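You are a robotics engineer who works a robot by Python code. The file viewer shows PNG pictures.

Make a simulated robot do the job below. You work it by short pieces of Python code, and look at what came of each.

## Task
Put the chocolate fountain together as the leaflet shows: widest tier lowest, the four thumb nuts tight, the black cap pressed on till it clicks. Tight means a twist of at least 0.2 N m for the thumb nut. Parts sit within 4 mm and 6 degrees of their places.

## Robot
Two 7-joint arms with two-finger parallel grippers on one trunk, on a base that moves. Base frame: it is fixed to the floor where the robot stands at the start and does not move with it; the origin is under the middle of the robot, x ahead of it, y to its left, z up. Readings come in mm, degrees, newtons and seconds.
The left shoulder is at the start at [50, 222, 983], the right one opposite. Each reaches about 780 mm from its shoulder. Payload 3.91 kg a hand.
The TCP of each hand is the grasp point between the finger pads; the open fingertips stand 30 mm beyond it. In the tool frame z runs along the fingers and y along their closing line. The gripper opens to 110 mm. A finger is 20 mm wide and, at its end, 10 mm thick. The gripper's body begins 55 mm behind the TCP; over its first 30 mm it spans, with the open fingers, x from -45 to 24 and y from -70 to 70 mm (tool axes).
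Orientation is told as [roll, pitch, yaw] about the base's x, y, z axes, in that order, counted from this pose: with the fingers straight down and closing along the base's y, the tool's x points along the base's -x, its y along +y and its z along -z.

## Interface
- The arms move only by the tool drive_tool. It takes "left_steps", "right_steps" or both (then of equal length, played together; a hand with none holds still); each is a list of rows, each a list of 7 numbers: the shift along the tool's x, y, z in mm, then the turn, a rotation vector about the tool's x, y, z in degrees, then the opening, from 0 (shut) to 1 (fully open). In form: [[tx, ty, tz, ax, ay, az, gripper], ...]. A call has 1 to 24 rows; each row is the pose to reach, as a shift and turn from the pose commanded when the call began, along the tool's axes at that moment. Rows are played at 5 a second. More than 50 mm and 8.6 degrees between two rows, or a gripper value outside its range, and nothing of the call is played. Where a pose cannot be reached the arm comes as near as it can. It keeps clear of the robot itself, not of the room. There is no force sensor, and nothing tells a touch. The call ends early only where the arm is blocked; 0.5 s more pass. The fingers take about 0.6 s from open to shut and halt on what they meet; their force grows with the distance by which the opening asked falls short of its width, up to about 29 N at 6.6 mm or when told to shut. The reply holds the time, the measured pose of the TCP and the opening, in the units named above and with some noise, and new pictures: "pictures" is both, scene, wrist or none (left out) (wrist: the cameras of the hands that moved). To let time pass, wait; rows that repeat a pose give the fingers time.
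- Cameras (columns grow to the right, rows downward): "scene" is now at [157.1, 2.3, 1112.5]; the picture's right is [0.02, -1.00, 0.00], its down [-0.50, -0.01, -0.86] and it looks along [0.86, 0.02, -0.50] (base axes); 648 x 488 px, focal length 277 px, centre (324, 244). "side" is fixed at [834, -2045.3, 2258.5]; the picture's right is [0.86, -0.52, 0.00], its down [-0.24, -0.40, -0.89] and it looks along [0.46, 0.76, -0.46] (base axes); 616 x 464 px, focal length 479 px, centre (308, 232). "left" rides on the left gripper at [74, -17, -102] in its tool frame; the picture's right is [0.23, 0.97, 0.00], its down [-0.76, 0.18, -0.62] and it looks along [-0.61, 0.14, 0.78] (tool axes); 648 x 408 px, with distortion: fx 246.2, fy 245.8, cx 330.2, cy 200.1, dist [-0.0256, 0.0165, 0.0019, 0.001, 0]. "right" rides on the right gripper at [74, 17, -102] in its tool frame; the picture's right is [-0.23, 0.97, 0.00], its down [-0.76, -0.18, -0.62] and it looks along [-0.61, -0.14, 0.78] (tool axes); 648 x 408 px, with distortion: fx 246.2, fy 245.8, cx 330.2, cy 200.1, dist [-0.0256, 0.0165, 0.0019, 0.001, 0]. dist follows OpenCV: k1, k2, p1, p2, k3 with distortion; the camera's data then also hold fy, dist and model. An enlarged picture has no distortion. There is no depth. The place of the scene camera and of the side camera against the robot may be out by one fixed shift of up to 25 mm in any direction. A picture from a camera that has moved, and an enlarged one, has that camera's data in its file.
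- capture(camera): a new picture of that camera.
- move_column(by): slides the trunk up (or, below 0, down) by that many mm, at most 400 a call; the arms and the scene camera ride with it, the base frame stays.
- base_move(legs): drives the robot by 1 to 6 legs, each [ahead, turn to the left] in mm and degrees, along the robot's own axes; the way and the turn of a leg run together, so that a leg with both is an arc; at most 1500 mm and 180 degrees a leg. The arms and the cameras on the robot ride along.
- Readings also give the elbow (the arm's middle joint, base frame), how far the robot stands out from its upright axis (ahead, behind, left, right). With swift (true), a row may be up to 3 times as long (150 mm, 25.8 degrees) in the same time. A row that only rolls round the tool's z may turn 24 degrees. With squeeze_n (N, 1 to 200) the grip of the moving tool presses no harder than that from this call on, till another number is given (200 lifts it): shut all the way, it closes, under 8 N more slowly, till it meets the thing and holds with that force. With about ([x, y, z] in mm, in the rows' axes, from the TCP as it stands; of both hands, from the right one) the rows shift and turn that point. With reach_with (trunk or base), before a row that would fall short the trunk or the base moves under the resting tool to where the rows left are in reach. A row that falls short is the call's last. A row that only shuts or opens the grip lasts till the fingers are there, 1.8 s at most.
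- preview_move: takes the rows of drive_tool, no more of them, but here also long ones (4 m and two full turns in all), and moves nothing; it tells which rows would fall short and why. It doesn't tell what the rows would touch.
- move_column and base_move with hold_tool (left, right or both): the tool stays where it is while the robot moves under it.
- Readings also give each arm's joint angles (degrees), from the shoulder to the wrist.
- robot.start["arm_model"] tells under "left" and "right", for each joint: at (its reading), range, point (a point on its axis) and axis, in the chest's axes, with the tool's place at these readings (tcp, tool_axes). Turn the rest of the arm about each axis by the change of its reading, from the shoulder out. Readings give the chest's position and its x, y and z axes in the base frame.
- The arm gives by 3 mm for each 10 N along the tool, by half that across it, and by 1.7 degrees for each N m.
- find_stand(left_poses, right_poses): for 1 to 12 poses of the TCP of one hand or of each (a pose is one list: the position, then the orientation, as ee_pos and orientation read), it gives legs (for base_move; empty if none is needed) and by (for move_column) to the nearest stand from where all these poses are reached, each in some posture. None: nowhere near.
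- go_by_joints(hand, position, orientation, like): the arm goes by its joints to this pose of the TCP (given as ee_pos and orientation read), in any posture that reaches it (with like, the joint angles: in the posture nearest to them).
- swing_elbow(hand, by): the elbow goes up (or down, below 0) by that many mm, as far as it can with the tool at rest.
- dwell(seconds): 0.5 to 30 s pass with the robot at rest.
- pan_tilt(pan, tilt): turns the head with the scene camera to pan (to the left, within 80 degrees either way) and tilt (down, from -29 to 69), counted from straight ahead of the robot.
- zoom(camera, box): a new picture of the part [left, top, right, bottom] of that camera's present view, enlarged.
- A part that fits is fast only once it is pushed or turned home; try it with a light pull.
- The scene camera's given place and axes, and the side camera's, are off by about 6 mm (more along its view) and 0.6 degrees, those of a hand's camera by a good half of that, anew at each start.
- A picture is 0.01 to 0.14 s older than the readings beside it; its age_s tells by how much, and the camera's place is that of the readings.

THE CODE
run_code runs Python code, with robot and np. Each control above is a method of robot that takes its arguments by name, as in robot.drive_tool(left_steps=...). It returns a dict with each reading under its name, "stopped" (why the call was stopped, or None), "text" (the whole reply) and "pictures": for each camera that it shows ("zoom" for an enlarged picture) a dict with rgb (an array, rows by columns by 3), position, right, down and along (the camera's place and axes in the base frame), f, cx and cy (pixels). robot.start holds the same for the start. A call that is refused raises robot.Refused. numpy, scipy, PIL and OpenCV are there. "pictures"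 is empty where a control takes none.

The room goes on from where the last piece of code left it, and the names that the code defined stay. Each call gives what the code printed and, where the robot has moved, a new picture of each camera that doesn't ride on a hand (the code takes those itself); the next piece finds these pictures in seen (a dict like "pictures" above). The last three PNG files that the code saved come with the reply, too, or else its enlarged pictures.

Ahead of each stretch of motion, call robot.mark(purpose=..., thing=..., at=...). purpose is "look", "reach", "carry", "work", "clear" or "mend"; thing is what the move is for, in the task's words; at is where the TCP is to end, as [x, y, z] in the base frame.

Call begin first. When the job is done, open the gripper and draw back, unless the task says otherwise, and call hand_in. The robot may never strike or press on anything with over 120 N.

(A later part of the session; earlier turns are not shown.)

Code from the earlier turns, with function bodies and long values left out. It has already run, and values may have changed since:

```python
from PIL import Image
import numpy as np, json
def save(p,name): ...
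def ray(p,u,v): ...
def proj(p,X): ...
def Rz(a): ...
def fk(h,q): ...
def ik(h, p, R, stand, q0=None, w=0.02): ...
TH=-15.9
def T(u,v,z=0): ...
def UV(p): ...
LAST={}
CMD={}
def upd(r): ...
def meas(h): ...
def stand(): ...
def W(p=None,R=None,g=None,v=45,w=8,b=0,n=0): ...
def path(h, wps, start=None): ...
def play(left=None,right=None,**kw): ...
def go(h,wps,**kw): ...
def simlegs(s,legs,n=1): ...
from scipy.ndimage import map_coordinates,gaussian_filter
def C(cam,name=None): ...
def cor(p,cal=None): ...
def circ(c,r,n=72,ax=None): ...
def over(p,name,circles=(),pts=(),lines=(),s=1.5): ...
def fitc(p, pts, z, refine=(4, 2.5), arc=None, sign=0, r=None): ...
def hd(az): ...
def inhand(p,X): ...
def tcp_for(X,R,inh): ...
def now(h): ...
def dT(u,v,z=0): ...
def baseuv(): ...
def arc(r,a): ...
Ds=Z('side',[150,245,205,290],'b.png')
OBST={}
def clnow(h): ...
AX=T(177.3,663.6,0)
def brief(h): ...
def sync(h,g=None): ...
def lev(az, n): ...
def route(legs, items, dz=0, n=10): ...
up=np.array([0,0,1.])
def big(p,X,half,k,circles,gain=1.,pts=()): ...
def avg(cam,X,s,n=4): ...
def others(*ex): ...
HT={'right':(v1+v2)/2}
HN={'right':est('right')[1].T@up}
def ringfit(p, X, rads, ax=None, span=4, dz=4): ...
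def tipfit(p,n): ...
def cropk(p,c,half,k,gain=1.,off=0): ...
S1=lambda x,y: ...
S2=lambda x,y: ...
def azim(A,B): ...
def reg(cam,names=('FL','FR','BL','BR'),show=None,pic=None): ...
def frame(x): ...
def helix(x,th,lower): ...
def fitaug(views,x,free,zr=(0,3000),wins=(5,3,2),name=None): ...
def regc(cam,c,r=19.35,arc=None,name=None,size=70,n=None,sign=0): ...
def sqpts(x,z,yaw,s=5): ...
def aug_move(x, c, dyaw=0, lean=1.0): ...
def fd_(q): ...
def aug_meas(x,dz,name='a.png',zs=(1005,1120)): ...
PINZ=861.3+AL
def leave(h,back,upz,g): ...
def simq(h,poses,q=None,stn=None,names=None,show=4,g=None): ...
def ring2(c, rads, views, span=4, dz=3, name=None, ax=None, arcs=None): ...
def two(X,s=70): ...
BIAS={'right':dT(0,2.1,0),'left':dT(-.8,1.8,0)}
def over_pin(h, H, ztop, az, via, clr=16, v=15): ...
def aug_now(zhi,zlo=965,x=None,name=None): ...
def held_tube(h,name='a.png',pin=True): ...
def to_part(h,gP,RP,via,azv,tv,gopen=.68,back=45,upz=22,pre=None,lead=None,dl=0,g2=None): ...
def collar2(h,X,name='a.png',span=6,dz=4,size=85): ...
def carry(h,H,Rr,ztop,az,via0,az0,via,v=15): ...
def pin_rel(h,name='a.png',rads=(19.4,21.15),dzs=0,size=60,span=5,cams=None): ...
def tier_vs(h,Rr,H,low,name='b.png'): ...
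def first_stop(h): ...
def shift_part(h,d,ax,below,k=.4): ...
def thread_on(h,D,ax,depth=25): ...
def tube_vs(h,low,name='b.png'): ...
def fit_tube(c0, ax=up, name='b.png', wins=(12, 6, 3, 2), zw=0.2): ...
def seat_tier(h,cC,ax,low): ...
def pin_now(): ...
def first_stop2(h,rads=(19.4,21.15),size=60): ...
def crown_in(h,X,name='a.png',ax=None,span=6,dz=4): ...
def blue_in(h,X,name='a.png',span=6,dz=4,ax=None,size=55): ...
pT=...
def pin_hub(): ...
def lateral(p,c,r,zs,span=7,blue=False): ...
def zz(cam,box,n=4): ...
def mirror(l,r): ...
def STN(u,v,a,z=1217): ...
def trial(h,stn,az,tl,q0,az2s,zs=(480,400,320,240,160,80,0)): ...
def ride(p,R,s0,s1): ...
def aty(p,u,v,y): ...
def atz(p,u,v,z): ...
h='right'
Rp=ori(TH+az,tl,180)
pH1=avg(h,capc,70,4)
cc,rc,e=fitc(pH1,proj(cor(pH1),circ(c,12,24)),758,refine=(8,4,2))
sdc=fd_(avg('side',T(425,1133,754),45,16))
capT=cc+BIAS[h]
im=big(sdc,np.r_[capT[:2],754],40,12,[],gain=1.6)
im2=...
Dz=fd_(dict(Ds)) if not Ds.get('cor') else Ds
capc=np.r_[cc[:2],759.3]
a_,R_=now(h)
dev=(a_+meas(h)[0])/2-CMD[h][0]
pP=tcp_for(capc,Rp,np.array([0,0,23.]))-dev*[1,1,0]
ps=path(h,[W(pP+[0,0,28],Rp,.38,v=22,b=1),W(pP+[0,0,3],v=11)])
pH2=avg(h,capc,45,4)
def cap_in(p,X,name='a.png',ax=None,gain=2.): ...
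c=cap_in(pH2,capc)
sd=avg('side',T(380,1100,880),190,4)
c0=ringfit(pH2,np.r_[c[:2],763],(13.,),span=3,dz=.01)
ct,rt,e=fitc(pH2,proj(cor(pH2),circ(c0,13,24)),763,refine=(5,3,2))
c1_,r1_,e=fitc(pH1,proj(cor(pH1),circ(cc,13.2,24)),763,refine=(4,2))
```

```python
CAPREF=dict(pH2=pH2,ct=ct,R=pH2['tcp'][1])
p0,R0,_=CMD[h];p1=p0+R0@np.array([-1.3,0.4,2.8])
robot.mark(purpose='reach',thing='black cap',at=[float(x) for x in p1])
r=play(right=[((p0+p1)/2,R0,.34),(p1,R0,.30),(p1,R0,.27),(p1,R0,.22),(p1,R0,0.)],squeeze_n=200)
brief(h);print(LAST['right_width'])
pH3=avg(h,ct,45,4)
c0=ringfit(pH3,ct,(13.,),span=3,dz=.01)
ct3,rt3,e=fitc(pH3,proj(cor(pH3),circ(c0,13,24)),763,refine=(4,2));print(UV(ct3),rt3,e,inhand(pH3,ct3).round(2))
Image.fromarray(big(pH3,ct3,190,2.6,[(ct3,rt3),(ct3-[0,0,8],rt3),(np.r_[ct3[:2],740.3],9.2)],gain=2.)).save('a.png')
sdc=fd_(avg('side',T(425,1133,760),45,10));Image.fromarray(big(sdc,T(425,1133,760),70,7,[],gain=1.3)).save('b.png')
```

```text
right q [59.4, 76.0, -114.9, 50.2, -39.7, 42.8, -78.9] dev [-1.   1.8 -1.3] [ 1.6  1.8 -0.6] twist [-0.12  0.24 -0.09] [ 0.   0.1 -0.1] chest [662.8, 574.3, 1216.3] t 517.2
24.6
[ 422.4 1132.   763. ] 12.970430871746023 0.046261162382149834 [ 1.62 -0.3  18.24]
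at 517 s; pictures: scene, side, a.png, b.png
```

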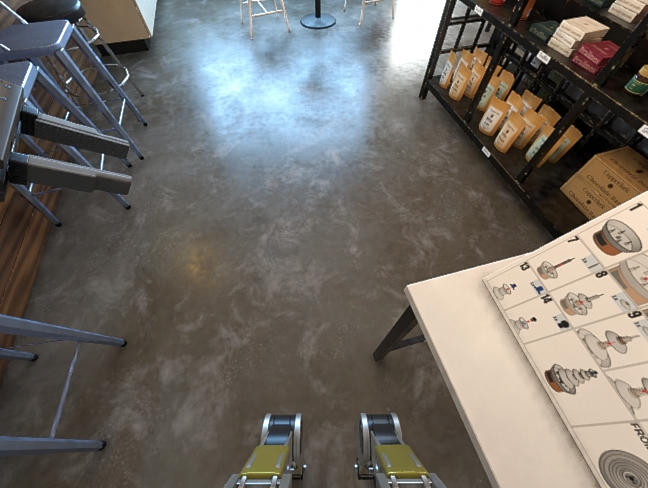

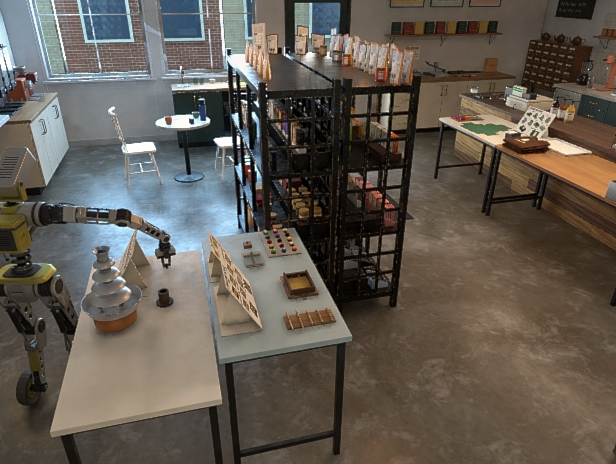

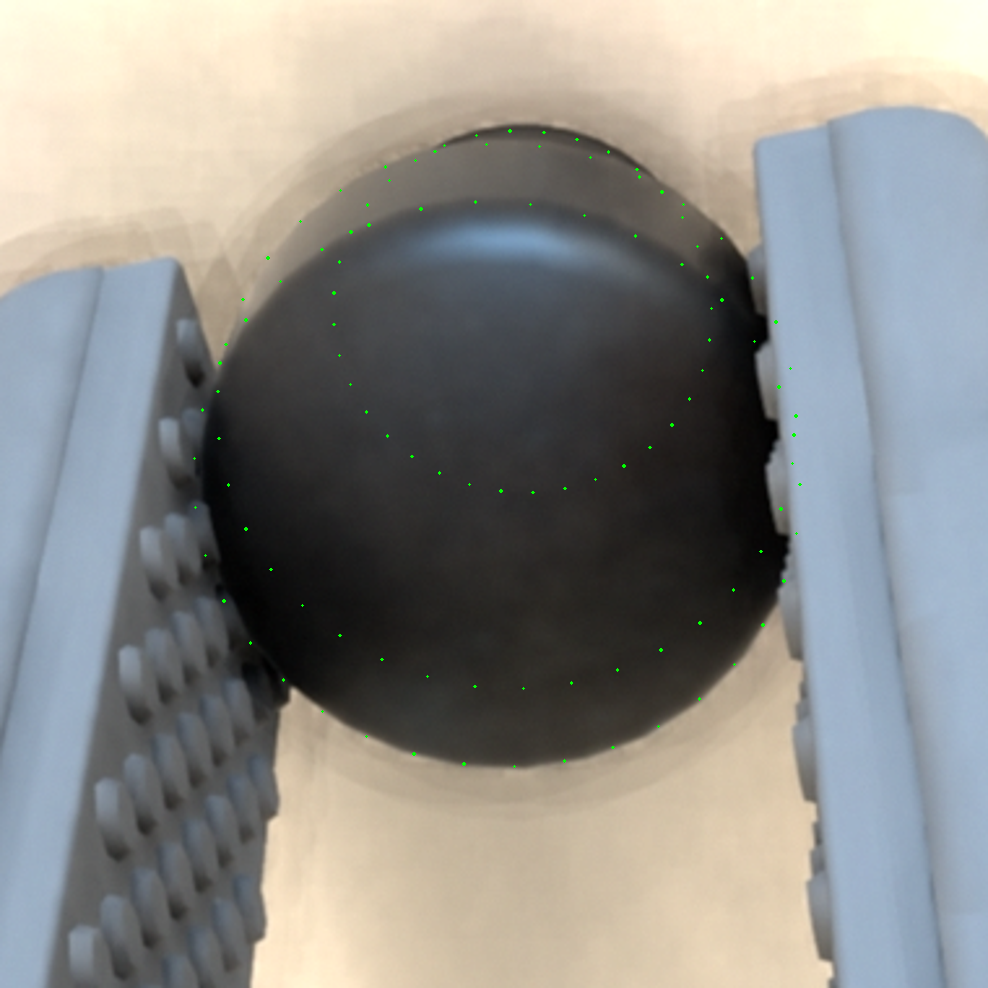

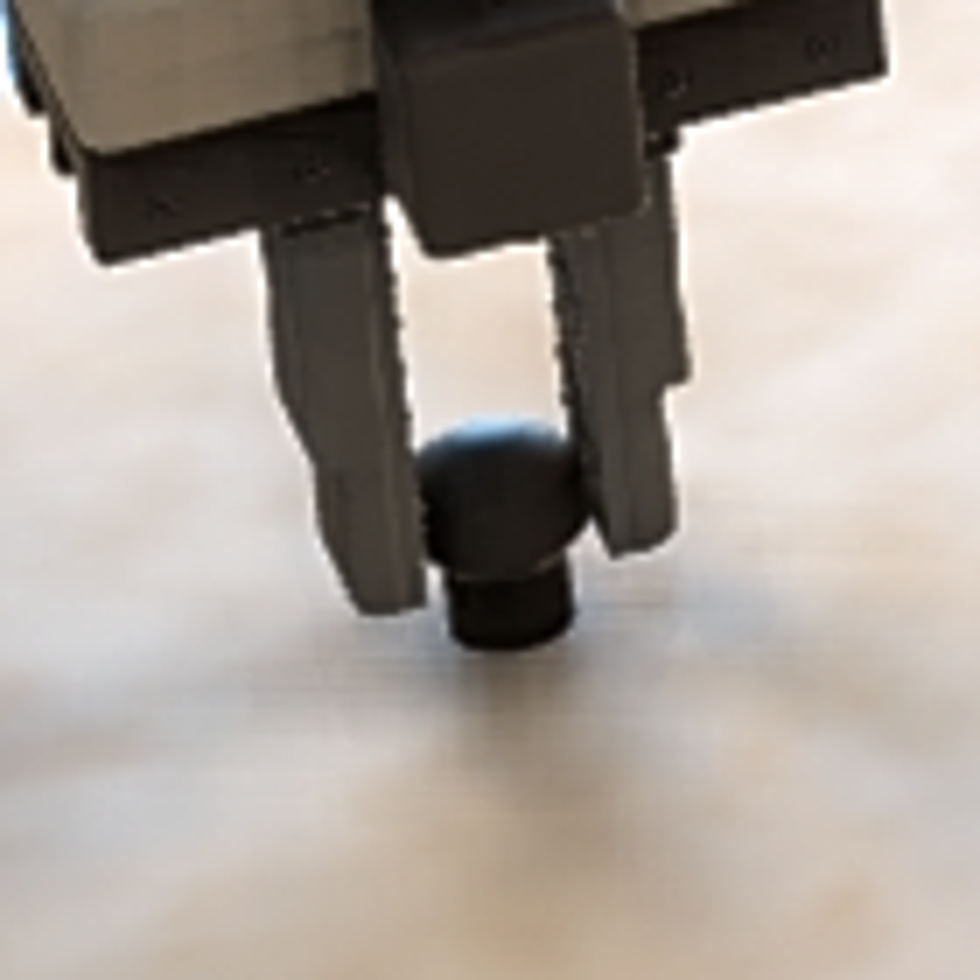

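```python
HT[h]=inhand(pH3,ct3);HN[h]=pH3['tcp'][1].T@up;print(HT[h],HN[h])
stn=stand();b=baseuv();p0,R0,_=CMD[h];qn=np.array(LAST['right_joint angles'])
def plan(back,r,hd_,az2,show=0):
    legs=[[-float(back),0.],arc(r,hd_-b[2])];e=simlegs(b,legs)[-1];sC=STN(*e,stn[3])
    R2=lev(TH+az2,HN[h]);p2=tcp_for(np.r_[pT[:2],1160+23],R2,HT[h])
    ph,Rh=ride(p2+dT(-10,45,60),R2,sC,stn)
    ps=path(h,[W(p0+[0,0,25],v=12,b=.5),W(p0+dT(0,10,200),v=35,b=2),W(T(385,1230,1115),lev(TH+110,HN[h]),v=42,b=3),W(ph,Rh,v=44)])
    print('stand',e.round(),'hover',UV(ph));q=simq(h,ps,q=qn,stn=stn,show=show)
    _,_,el,wr=ik(h,ph,Rh,stn,q,w=.01);P=fk('left',LAST['left_joint angles'])[2]@Rz(stn[2]).T+[stn[0],stn[1],stn[3]]
    route(legs,[(h,ph,Rh,.22,el,wr,None),('left',*meas('left'),.45,P[3],P[5],None)],n=24)
    simq(h,path(h,[W(p2+[0,0,40],b=1),W(p2,v=15)],start=(*ride(ph,Rh,stn,sC),.22)),q=q,stn=sC,show=0,names=others('aug'))
    return legs,ps,p2,R2
for a in((90,45,-10,40),(90,45,-15,30),(150,70,-5,45)): o=plan(*a)
```

```text
[ 1.62451231 -0.29731612 18.24378812] [ 0.17144632 -0.00409777 -0.98518494]
stand [-241.  939.  -10.] hover [  -5.1 1378.  1260.7]
  n 22 end [112  39 -75  92 -72 107   9] el [ 181. 1160. 1311.] err 0 step 9.0 margin 8.0 min j6 43.0 clear (44, 'leaflet', 'fore', 0)
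    (56, 'aug', 'f1', 'right', -241, 939, -10)
    (74, 'aug', 'elbow', 'right', -269, 935, 26)
    (83, 'crownon', 'f1', 'right', -247, 939, -3)
    (104, 'crownon', 'elbow', 'right', -276, 931, 36)
    (116, 'crownon', 'upper', 'right', -278, 929, 40)
    (124, 'leaflet', 'f2', 'left', -241, 939, -10)
  n 4 end [105  47 -77  96 -77 102   3] el [ -59.  475. 1276.] err 0 step 6.0 margin 8.0 min j6 102.0 clear (18, 'crownon', 'f1', 3)
stand [-238.  938.  -15.] hover [ -41.1 1395.2 1260.7]
  n 22 end [112  32 -76  89 -73 106  17] el [ 157. 1182. 1320.] err 0 step 9.0 margin 9.0 min j6 43.0 clear (44, 'leaflet', 'fore', 0)
    (56, 'aug', 'f1', 'right', -238, 938, -15)
    (83, 'crownon', 'f1', 'right', -243, 939, -7)
    (84, 'aug', 'elbow', 'right', -264, 937, 19)
    (109, 'leaflet', 'f2', 'left', -238, 938, -15)
    (118, 'crownon', 'elbow', 'right', -274, 932, 34)
    (129, 'crownon', 'upper', 'right', -277, 930, 38)
  n 4 end [106  40 -79  93 -78 100  11] el [ -70.  481. 1285.] err 0 step 6.0 margin 10.0 min j6 100.0 clear (18, 'crownon', 'f1', 3)
stand [-234.  900.   -5.] hover [ -11.9 1353.1 1260.7]
  n 22 end [112  41 -74  98 -70 107  14] el [ 188. 1150. 1310.] err 0 step 9.0 margin 7.0 min j6 43.0 clear (44, 'leaflet', 'fore', 0)
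    (57, 'aug', 'f1', 'right', -234, 900, -5)
    (69, 'aug', 'elbow', 'right', -277, 890, 32)
    (81, 'crownon', 'f1', 'right', -242, 900, 2)
    (104, 'crownon', 'elbow', 'right', -259, 898, 15)
    (104, 'crownon', 'upper', 'right', -290, 879, 45)
  n 4 end [105  50 -76 103 -75 103   7] el [ -26.  442. 1273.] err 0 step 6.0 margin 8.0 min j6 103.0 clear (18, 'crownon', 'f1', 3)
at 517 s; pictures: none, as the robot has not moved
```

```python
legs=[[-90.,0.],arc(45,-15-b[2])];e=simlegs(b,legs)[-1];sC=STN(*e,stn[3])
R2=lev(TH+32,HN[h]);p2=tcp_for(np.r_[pT[:2],1183],R2,HT[h])
ph,Rh=ride(p2+dT(-10,45,50),R2,sC,stn)
ps=path(h,[W(p0+[0,0,25],v=12,b=.5),W(p0+dT(0,10,200),v=35,b=2),W(T(385,1230,1115),lev(TH+110,HN[h]),v=42,b=3),W(ph,Rh,v=44)])
q=simq(h,ps,q=qn,stn=stn,show=0)
robot.mark(purpose='carry',thing='black cap',at=[float(x) for x in p2])
r=play(right=ps);brief(h);print(LAST['right_width'],'elbow',UV(LAST['right_elbow']))
stn=stand();it=[]
for k in('left','right'):
    P=fk(k,LAST[k+'_joint angles'])[2]@Rz(stn[2]).T+[stn[0],stn[1],stn[3]];it.append((k,*meas(k),.45,P[3],P[5],None))
route(legs,it,n=24)
a_,R_=now(h);X=a_+R_@HT[h];pH4=avg(h,X,45,4);c0=ringfit(pH4,X,(13.,),R_@HN[h],span=2,dz=.01);print(inhand(pH4,c0).round(2))
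axx=R_@HN[h]
Image.fromarray(big(pH4,c0,190,2.4,[(c0,13,axx),(c0-axx*8,13,axx),(c0-axx*22.7,9.2,axx)],gain=2.)).save('a.png')
```

```text
n 22 end [112  33 -77  90 -73 104  15] el [ 160. 1181. 1316.] err 0 step 9.0 margin 10.0 min j6 43.0 clear (44, 'leaflet', 'fore', 0)
  right q [112.2, 33.4, -77.9, 90.0, -72.3, 103.7, 15.3] dev [-0.4 -0.3  2.3] [ 1.1 -0.9  2.2] twist [-0.02  0.32 -0.13] [ 0.1  0.2 -0.1] chest [663.5, 573.2, 1218.0] t 522.2
24.6 elbow [ 163.3 1179.5 1321.4]
    (47, 'aug', 'f1', 'right', -238, 938, -15)
    (73, 'crownon', 'f1', 'right', -243, 939, -7)
    (85, 'aug', 'elbow', 'right', -264, 937, 19)
    (109, 'leaflet', 'f2', 'left', -238, 938, -15)
    (112, 'crownon', 'elbow', 'right', -255, 939, 8)
    (127, 'crownon', 'upper', 'right', -277, 930, 38)
[ 1.6  -0.61 18.2 ]
at 522 s; pictures: scene, side, a.png
```

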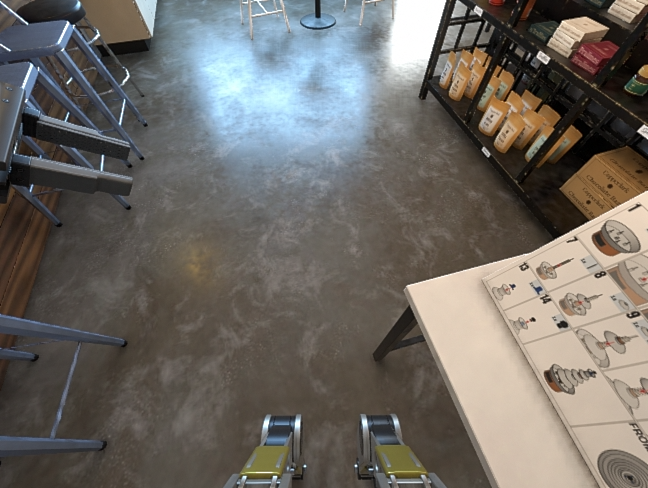

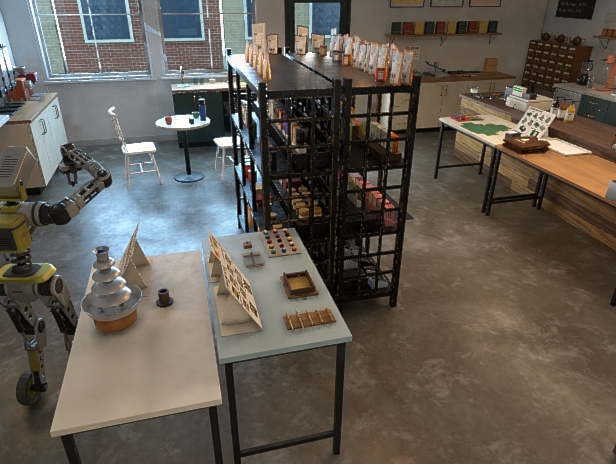

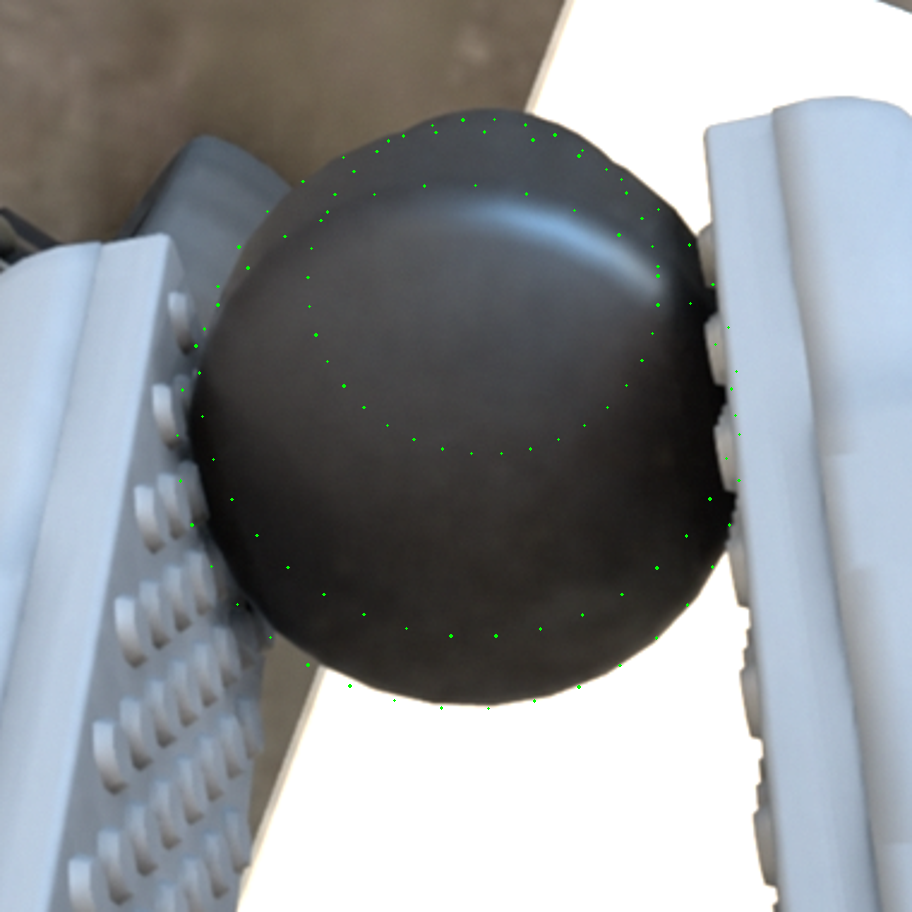

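```python
robot.mark(purpose='carry',thing='black cap',at=[float(x) for x in p2])
s0=stand();old={k:list(CMD[k]) for k in CMD}
r=upd(robot.base_move(legs=legs));print(LAST['time'],baseuv().round(1),LAST['chest position'])
if not r.get('stopped'):
    b=baseuv();cam=T(b[0],b[1],0)+hd(TH+b[2])*40;d=pT-cam;pan=np.degrees(np.arctan2(d[1],d[0]))-(TH+b[2]);print(pan)
    robot.mark(purpose='look',thing='pin of the auger',at=[float(x) for x in LAST['right_ee_pos']])
    r=upd(robot.pan_tilt(pan=float(round(pan)),tilt=40.))
for k in('left','right'):
    sync(k);print(k,UV(CMD[k][0]),UV(LAST[k+'_elbow']))
print(UV(C('scene')['position']))
```

```text
527.3 [-234.3  937.6  -18.2] [679.5, 511.9, 1217.7]
-16.692526686174574
left [ 180.9 1062.4 1107.7] [ -28.  1415.4 1221.2]
right [ 148.6  683.8 1252.2] [ -80.7  499.7 1319.3]
[-109.8  862.3 1327.4]
at 529 s; pictures: scene, side
```

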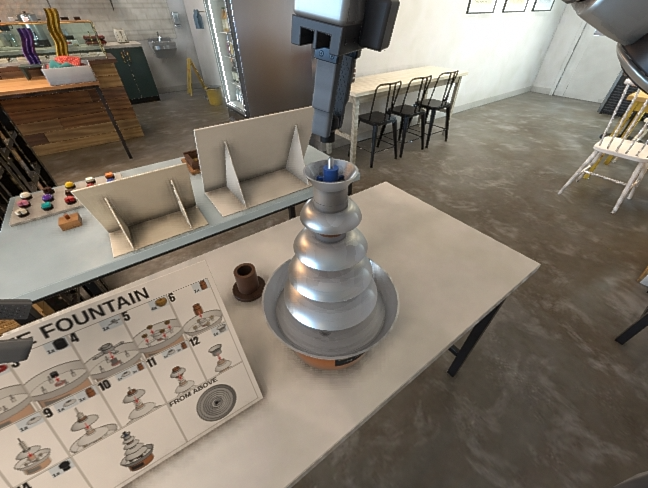

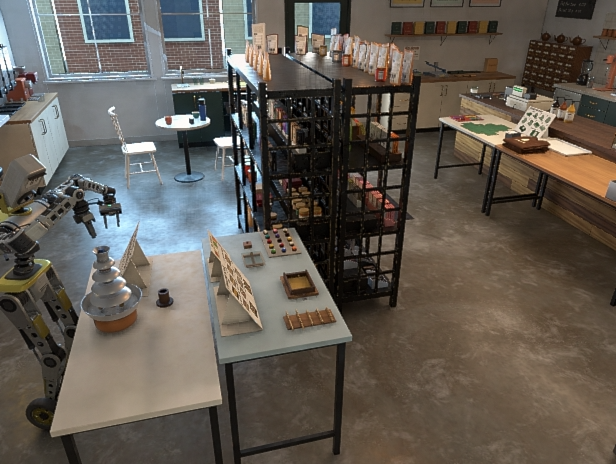

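```python
pH=avg(h,np.r_[AX[:2],1160],75,4);pS=avg('scene',np.r_[AX[:2],1185],70,4)
cRh=ringfit(pH,np.r_[AX[:2],1156],(37,40),span=5,dz=.01);chh=ringfit(pH,np.r_[cRh[:2],1160],(10.93,),span=2,dz=.01);cph=ringfit(pH,np.r_[cRh[:2],1174.8],(2.45,2.9),span=2,dz=.01)
print('hand: rim',UV(cRh),'hub',UV(chh),'pin',UV(cph))
over(pH,'a.png',circles=[(cRh,37),(cRh,40),(chh,10.93),(cph,2.7)],s=1.6)
cRs=ringfit(pS,np.r_[AX[:2],1156],(37,40),span=6,dz=.01);cps=ringfit(pS,np.r_[cRs[:2],1174.8+cRs[2]-1156],(2.45,2.9),span=2,dz=.01)
print('scene: rim',UV(cRs),'pin',UV(cps))
a_,R_=now(h);X=a_+R_@HT[h];axx=R_@HN[h];print(UV(X),(Rz(TH).T@axx).round(4))
over(pS,'b.png',circles=[(cRs,37),(cRs,40),(cps,2.7),(X-axx*22.7+cRs-cRh,9.2)],s=1.8)
```

```text
hand: rim [ 176.4  663.7 1156.1] hub [ 176.5  663.3 1160.1] pin [ 176.4  663.1 1174.9]
scene: rim [ 177.5  663.2 1156.8] pin [ 177.7  665.  1173.5]
[ 152.   686.5 1234.6] [0.0034 0.0015 1.    ]
at 529 s; pictures: a.png, b.png
```

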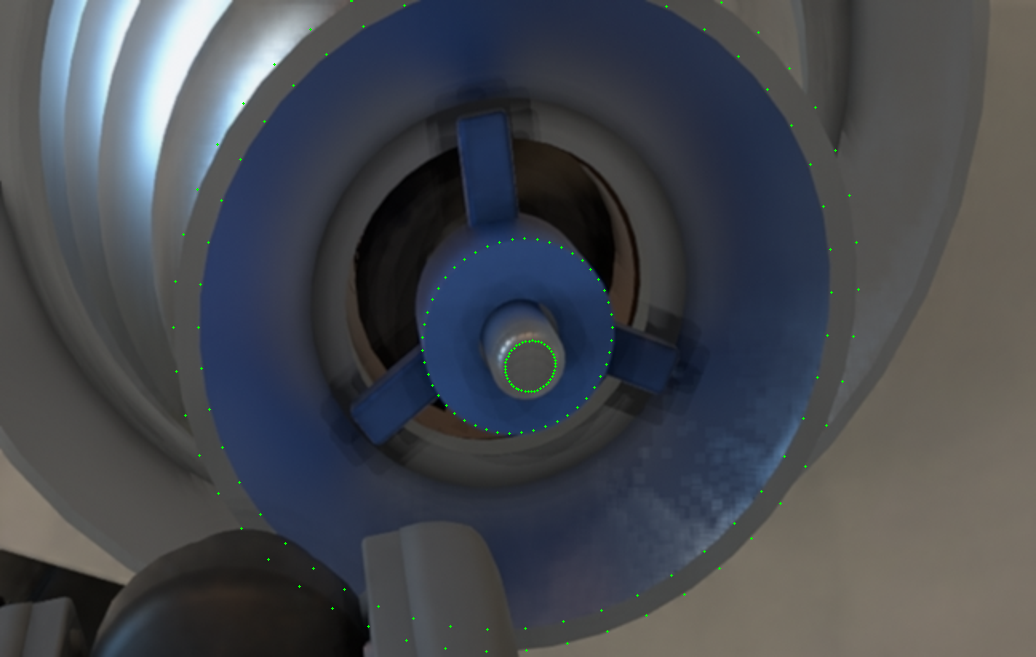

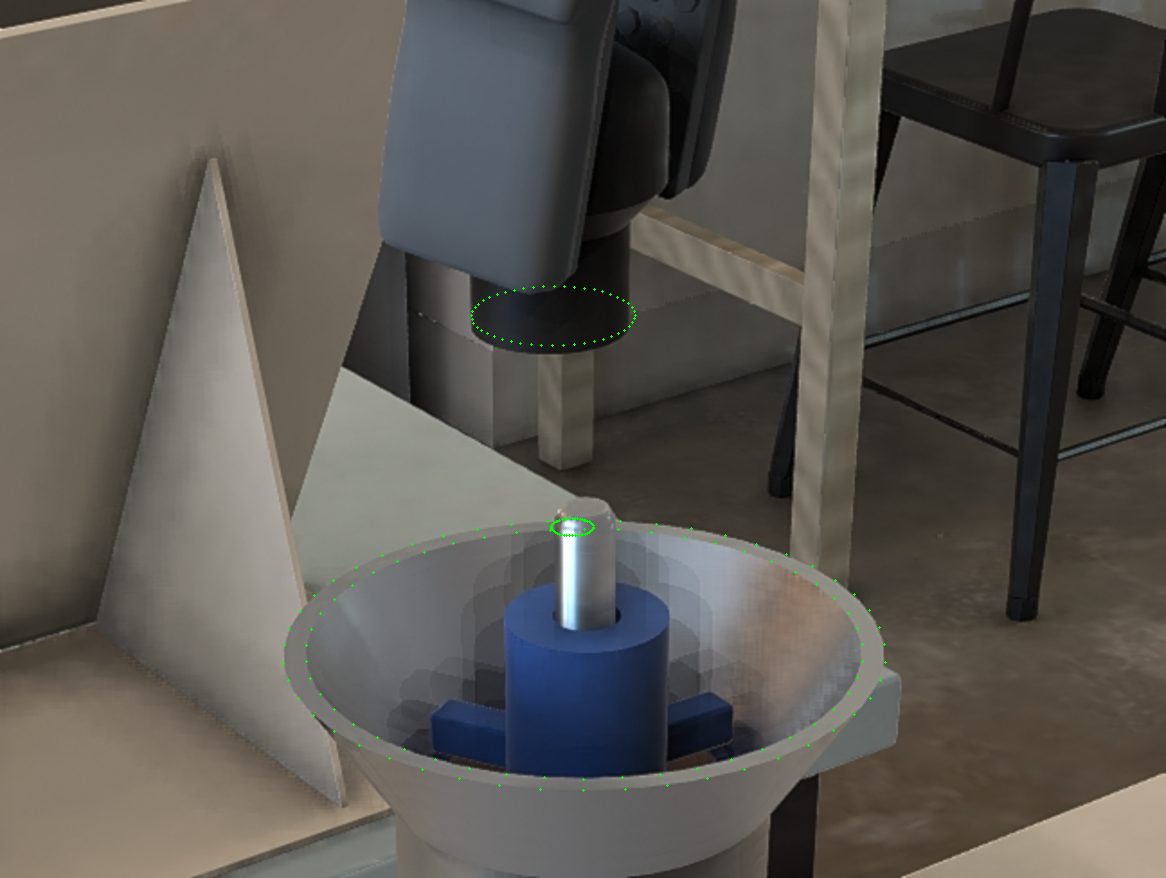

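```python
HC=23.2;OFFP=cph-cRh;OFFP[2]=0
a_,R_=now(h);X=a_+R_@HT[h];axx=R_@HN[h]
tgt=np.r_[cph[:2],PINZ+5.5];p1,R1=shift_part(h,tgt-(X-axx*HC),axx,HC,k=.7)
ps=path(h,[W(p1+[0,0,14],R1,v=14,b=1),W(p1,v=6)]);ps=[(p,R,0.) for p,R,g in ps];CMD[h][2]=0.
simq(h,ps,show=0,g=.22,names=others('aug'))
robot.mark(purpose='carry',thing='black cap',at=[float(x) for x in p1-[0,0,20]])
r=play(right=ps);brief(h);print(LAST['right_width'])
def cap_rel():
    a_,R_=now(h);X=a_+R_@HT[h];axx=R_@HN[h]
    pH=avg(h,np.r_[X[:2],1175],90,4);a_,R_=pH['tcp'];X=a_+R_@HT[h];axx=R_@HN[h]
    cR=ringfit(pH,np.r_[cRh[:2],1156],(37,40),span=3,dz=.01);ctp=ringfit(pH,X,(13.,),axx,span=1.5,dz=.01)
    foot=X-axx*HC;D=cR+OFFP-foot
    print('  hand: pin - foot',(Rz(TH).T@D)[:2].round(2),'foot z',foot[2].round(1),'rim',UV(cR),'cap shift in hand',(inhand(pH,ctp)-HT[h]).round(2),'axis',(Rz(TH).T@axx).round(4))
    over(pH,'a.png',circles=[(cR,37),(cR,40),(np.r_[(cR+OFFP)[:2],1160],10.93),(X,13,axx),(foot,9.1,axx)],s=1.6)
    pS=avg('scene',np.r_[X[:2],1175],50,5);Image.fromarray(np.clip(pS['rgb']*1.5,0,255).astype(np.uint8)).resize((1296,976),Image.BICUBIC).save('b.png')
    return D,axx,pH,pS
D,axx,pH,pS=cap_rel()
```

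```text
n 6 end [109  34 -80  87 -76 101  10] el [ -75.  491. 1303.] err 0 step 2.3000000000000007 margin 12.0 min j6 101.0 clear (36, 'crownon', 'f1', 5)
  right q [108.2, 34.3, -79.9, 87.3, -76.6, 101.0, 9.9] dev [-1.2 -1.6 -0.7] [-1.3 -0.7 -0.6] twist [ 0.12  0.15 -0.1 ] [-0.1  0.1 -0. ] chest [679.4, 511.7, 1217.7] t 530.1
24.6
  hand: pin - foot [0.48 0.15] foot z 1179.5 rim [ 176.7  661.8 1156. ] cap shift in hand [0.16 0.23 0.12] axis [0.0032 0.0002 1.    ]
at 530 s; pictures: scene, side, a.png, b.png
```

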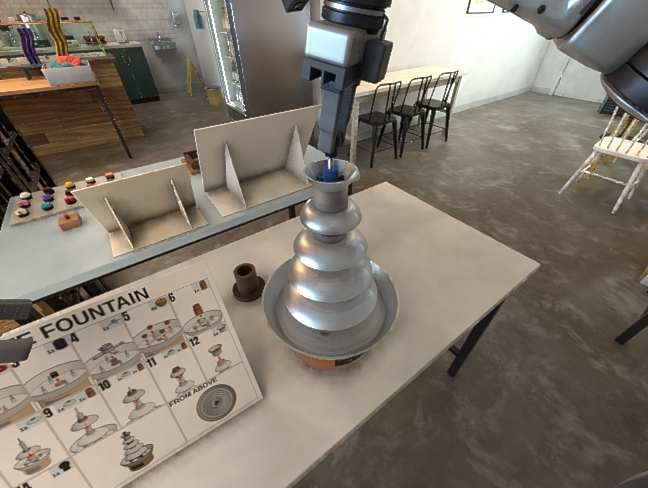

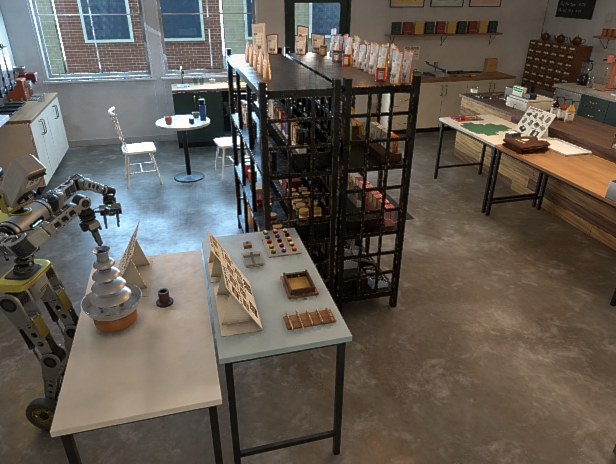

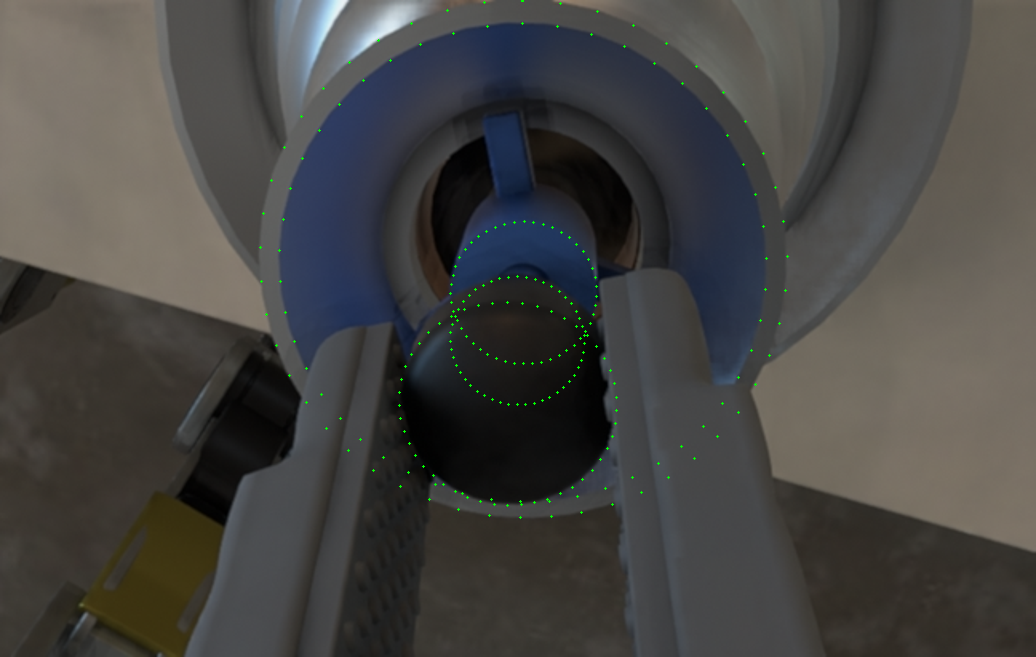

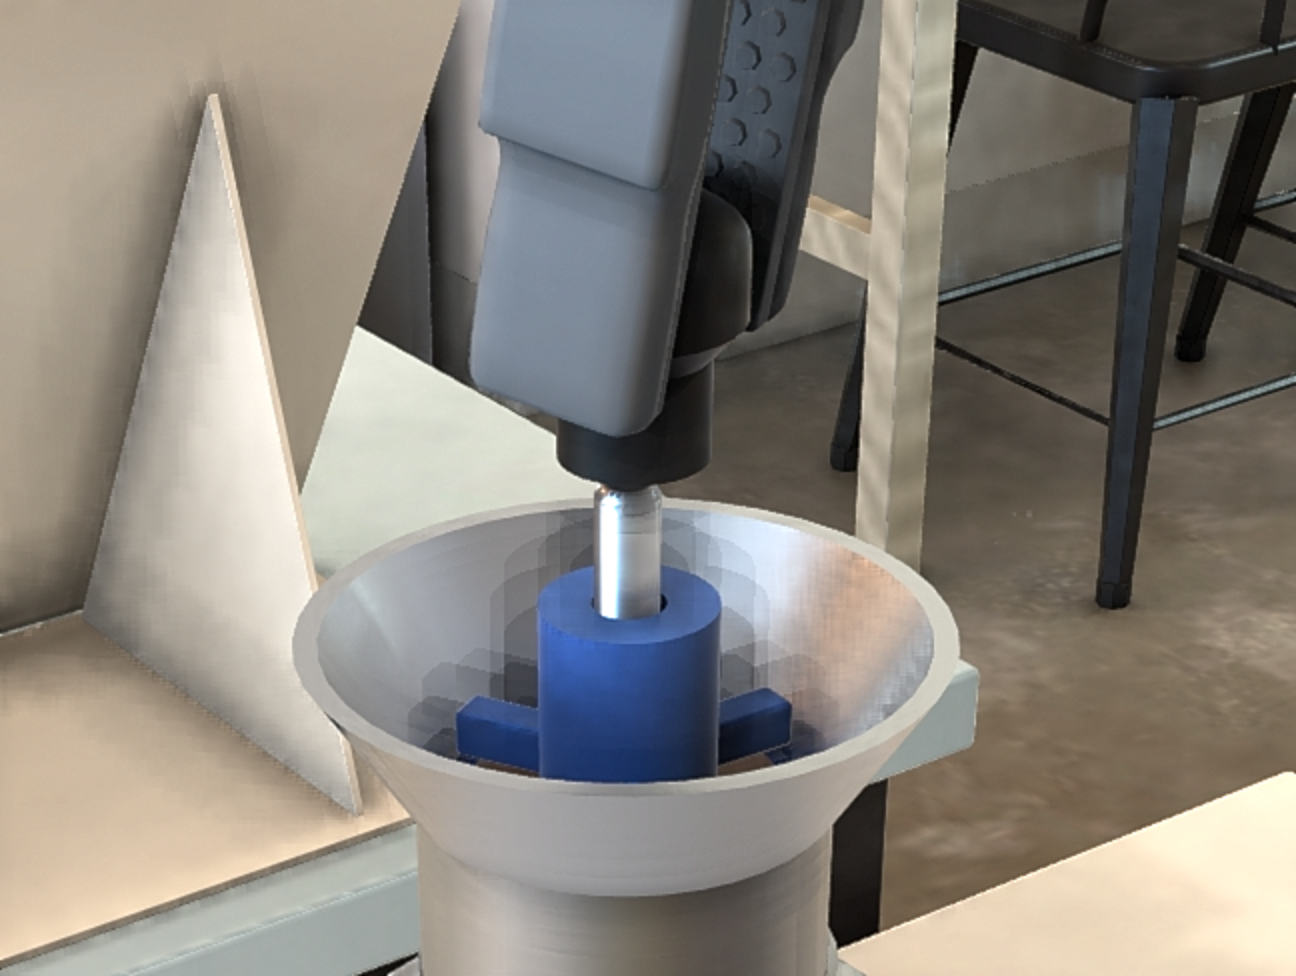

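```python
p1,R1=shift_part(h,dT(0.5,0.27,0),axx,HC,k=.5)
robot.mark(purpose='carry',thing='black cap',at=[float(x) for x in p1-[0,0,19]])
r=go(h,[W(p1-[0,0,2],R1,v=2),W(p1-[0,0,10.5],v=3)]);brief(h);print(LAST['right_width'])
D,axx,pH,pS=cap_rel()
```

```text
right q [107.3, 34.7, -80.2, 88.2, -77.3, 100.1, 10.1] dev [ 0.7 -1.7 -0.2] [ 0.5 -1.9  2. ] twist [ 0.    0.19 -0.01] [-0.1  0.2 -0. ] chest [679.5, 511.7, 1217.7] t 531.4
24.6
  hand: pin - foot [-0.28  0.37] foot z 1169.5 rim [ 178.3  662.7 1155.4] cap shift in hand [0.15 0.21 0.13] axis [0.0016 0.0022 1.    ]
at 531 s; pictures: scene, side, a.png, b.png
```

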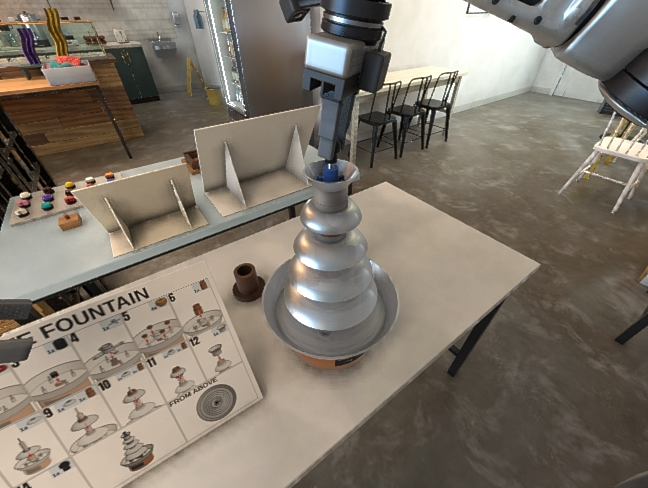

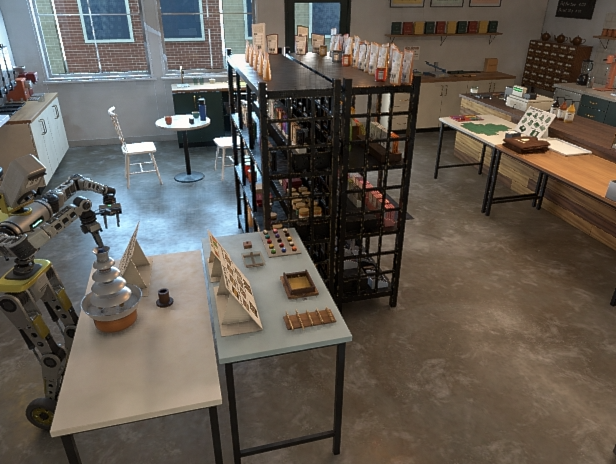

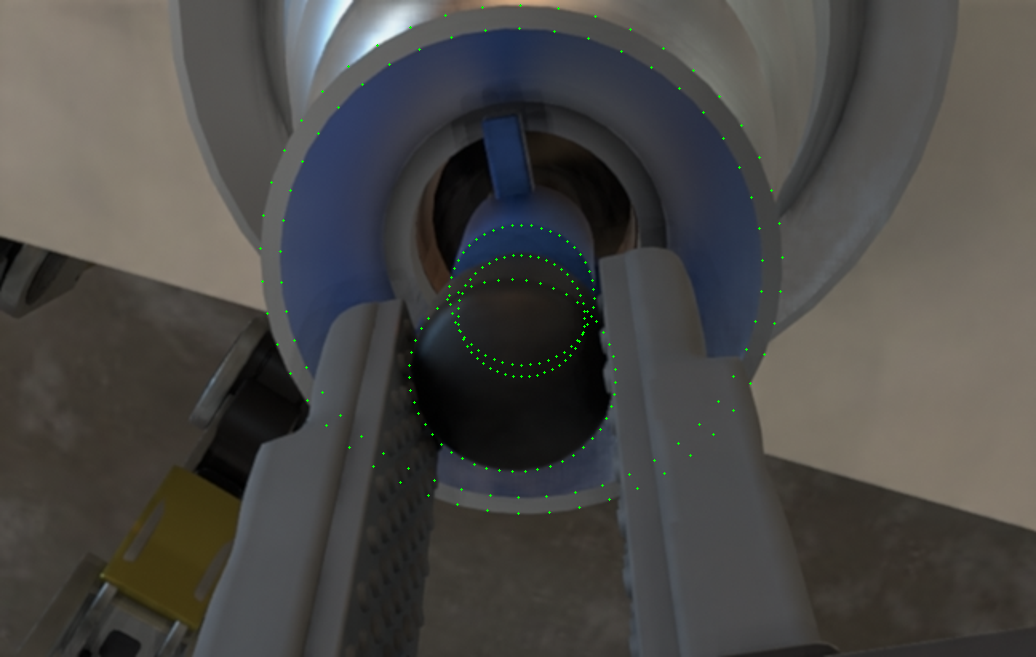

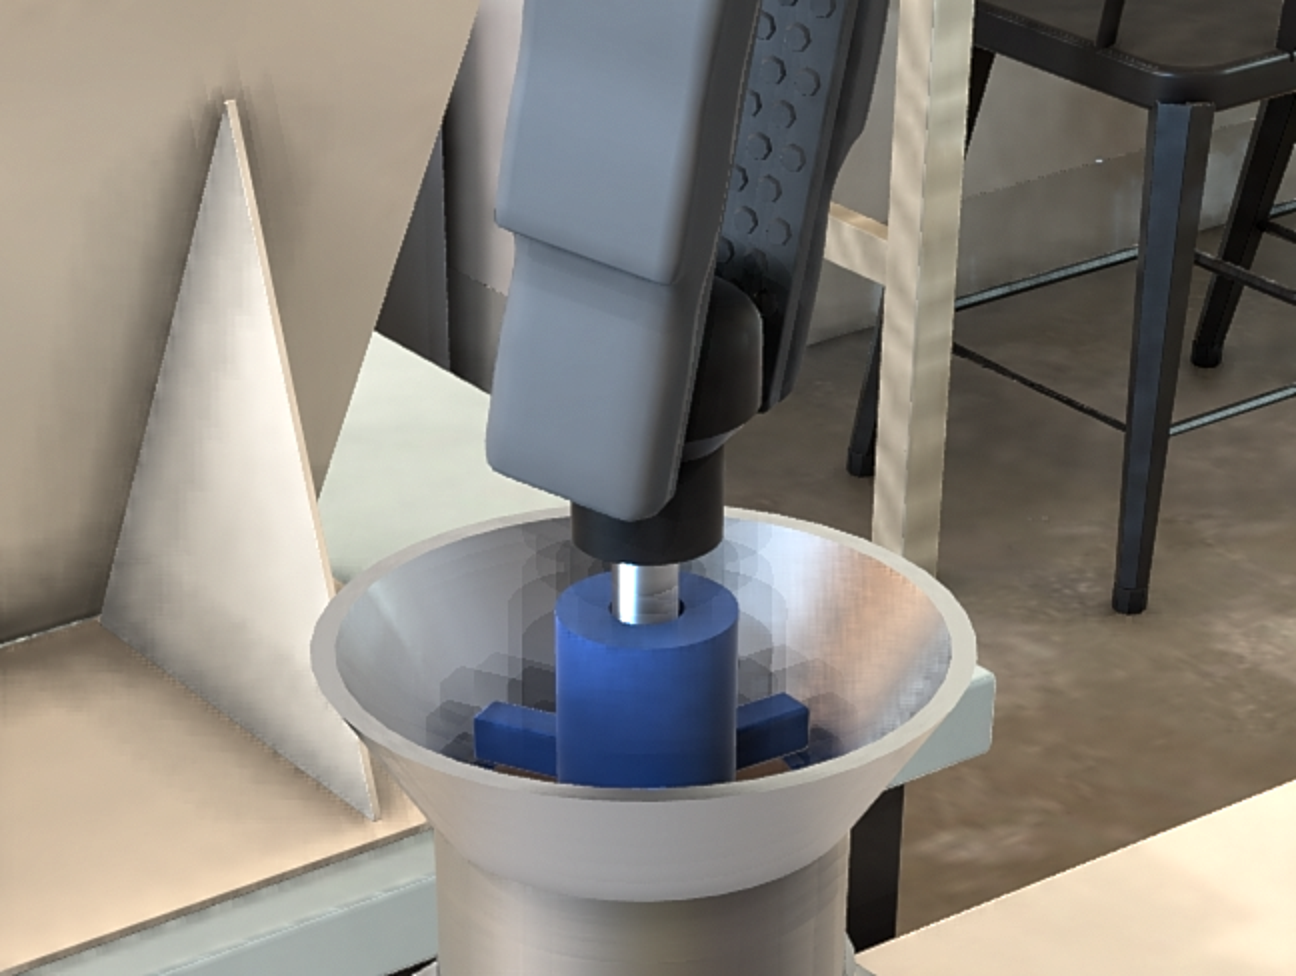

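```python
def gap(name='b.png'):
    pS=avg('scene',np.r_[cRs[:2],1172],45,5);pc=cor(pS)
    hb=ringfit(pS,np.r_[(cRs+OFFP)[:2],1160.8],(10.93,),span=1.5,dz=.01)
    cR=ringfit(pS,cRs,(37,40),span=1.5,dz=.01);c=cR+OFFP
    im=gaussian_filter(pS['rgb'].astype(float),(.7,.7,0));dv=pc['position']-c;dv[2]=0;dv/=np.linalg.norm(dv);sdv=np.cross(up,dv)
    zs=np.arange(1158,1176,.1);sc=[]
    for z in zs:
        an=np.radians(np.r_[-70:-30:5,30:71:5,-25:26:5]);P=np.r_[c[:2],z+cR[2]-1156]+9.0*(np.cos(an)[:,None]*dv+np.sin(an)[:,None]*sdv)
        f=lambda dz:map_coordinates(im[...,2],(proj(pc,P+[0,0,dz])-.5).T[::-1],order=1)
        sc.append(np.minimum(f(-.4)-f(.4),40).mean())
    z=zs[np.argmax(sc)];print('  foot z by scene',round(z,1),'rim',UV(cR))
    Image.fromarray(big(pS,np.r_[c[:2],1172],200,2.6,[(np.r_[c[:2],z+cR[2]-1156],9.0)],gain=1.6)).save(name);return z
def zread(n=6):
    z=np.mean([now(h)[0][2] for i in range(n)]);print('  tcp z',z.round(1),'minus aim',(z-CMD[h][0][2]).round(1));return z
z_a=gap();t_a=zread()
p0,R0,_=CMD[h];pbase=p0.copy();p1=p0+dT(-.15,.2,-15)
robot.mark(purpose='work',thing='black cap',at=[float(x) for x in p0-[0,0,10]])
r=go(h,[W(p1,v=3)]);brief(h);print(LAST['right_width'])
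D,axx,pH,pS=cap_rel();z_b=gap();t_b=zread()
```

```text
foot z by scene 1169.3 rim [ 177.5  663.2 1156.7]
  tcp z 1210.4 minus aim -0.2
  right q [106.4, 35.4, -80.2, 89.7, -78.0, 98.8, 10.5] dev [-0.2 -0.1  8.8] [ 0.5 -0.2  8.1] twist [ 0.1  -0.49 -0.12] [-0.1 -0.6 -0.1] chest [678.4, 512.5, 1218.2] t 532.9
24.6
  hand: pin - foot [ 0.1  -1.17] foot z 1163.5 rim [ 177.7  662.9 1155.6] cap shift in hand [0.14 0.22 0.13] axis [-0.0092 -0.0026  1.    ]
  foot z by scene 1162.5 rim [ 177.5  663.3 1156.8]
  tcp z 1204.3 minus aim 8.8
at 533 s; pictures: scene, side, a.png, b.png
```

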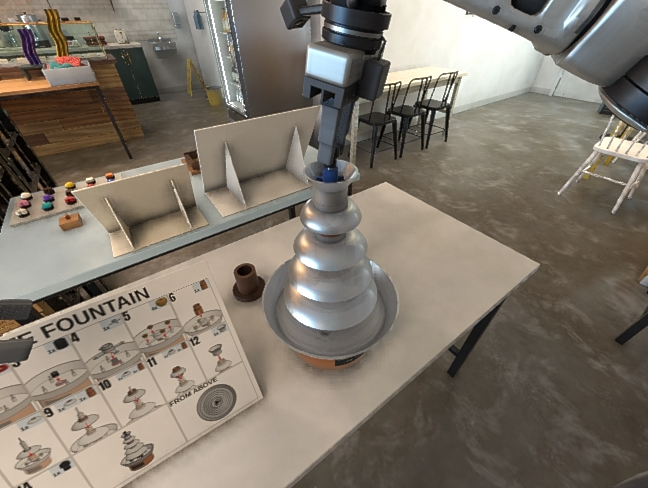

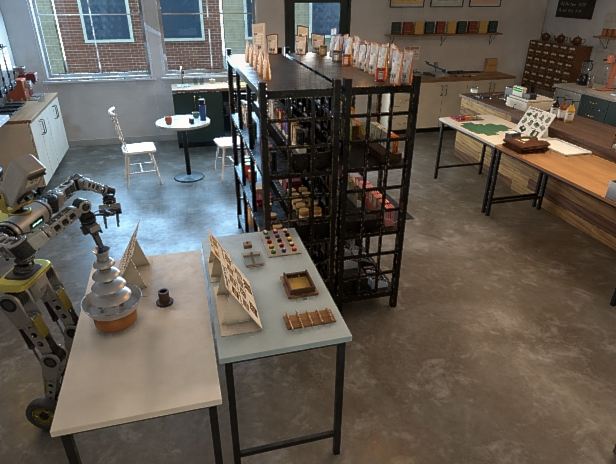

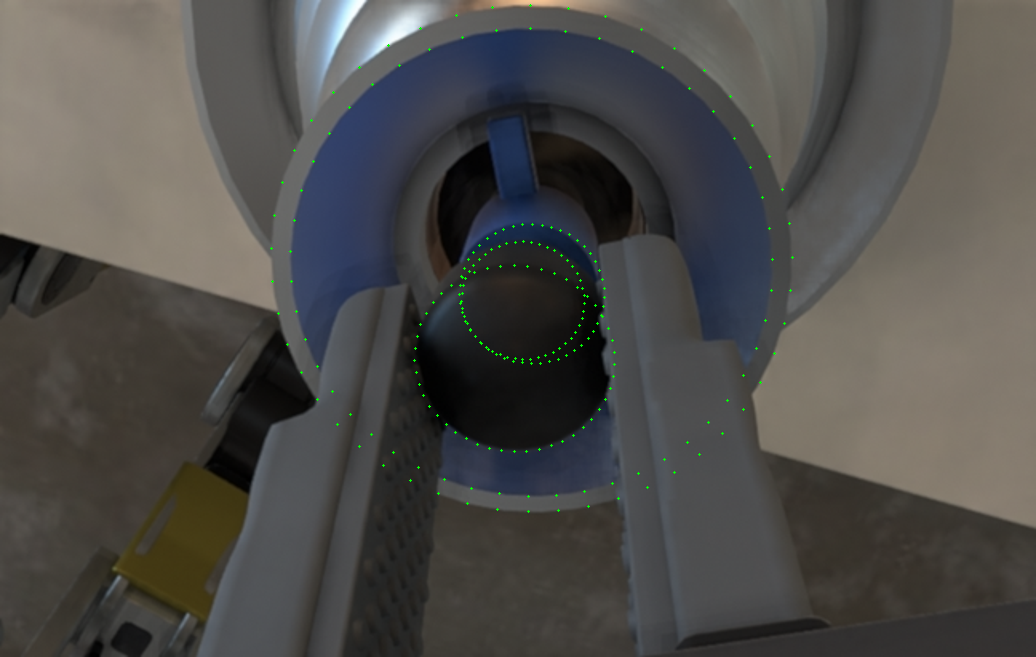

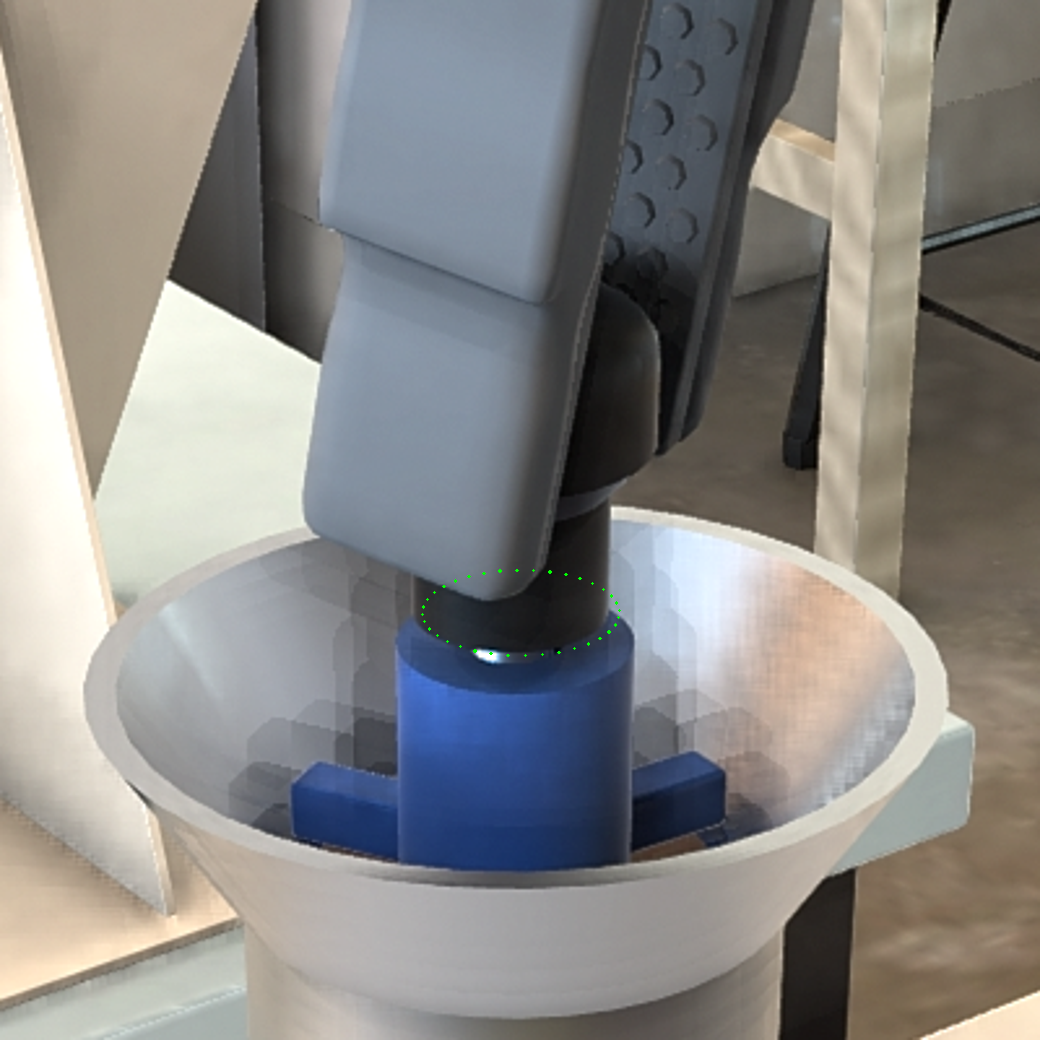

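```python
a=zz('scene',[108,420,168,480],8);Image.fromarray(np.clip(a*1.3,0,255).astype(np.uint8)).resize((1296,976),Image.BICUBIC).save('a.png')
# rectified view of the leaflet's finished picture
sc=cor(C('scene'));Lf=OBST['leaflet'];U=np.array([UV(x) for x in Lf]);m=(U[:,0]<143+(U[:,2]-741)*0.56+20)
c_=Lf[m].mean(0);n_=np.linalg.svd(Lf[m]-c_,full_matrices=False)[2][2]
o,d=ray(sc,134,440);P=o+d*((c_-o)@n_)/(d@n_);e1=np.cross(up,n_);e1/=np.linalg.norm(e1);e1*=np.sign(e1@sc['right']);e2=np.cross(n_,e1);e2*=-np.sign(e2[2])
pz=avg('scene',P,40,10);pc=cor(pz);g=np.linspace(-22,22,880);G=P+g[None,:,None]*e1+g[:,None,None]*e2;uv=proj(pc,G.reshape(-1,3))-.5
im=np.stack([map_coordinates(pz['rgb'][...,k].astype(float),uv.T[::-1],order=3) for k in range(3)],1).reshape(880,880,3)
Image.fromarray(np.clip(im*1.3,0,255).astype(np.uint8)).save('b.png')
```

```text
at 533 s; pictures: a.png, b.png
```

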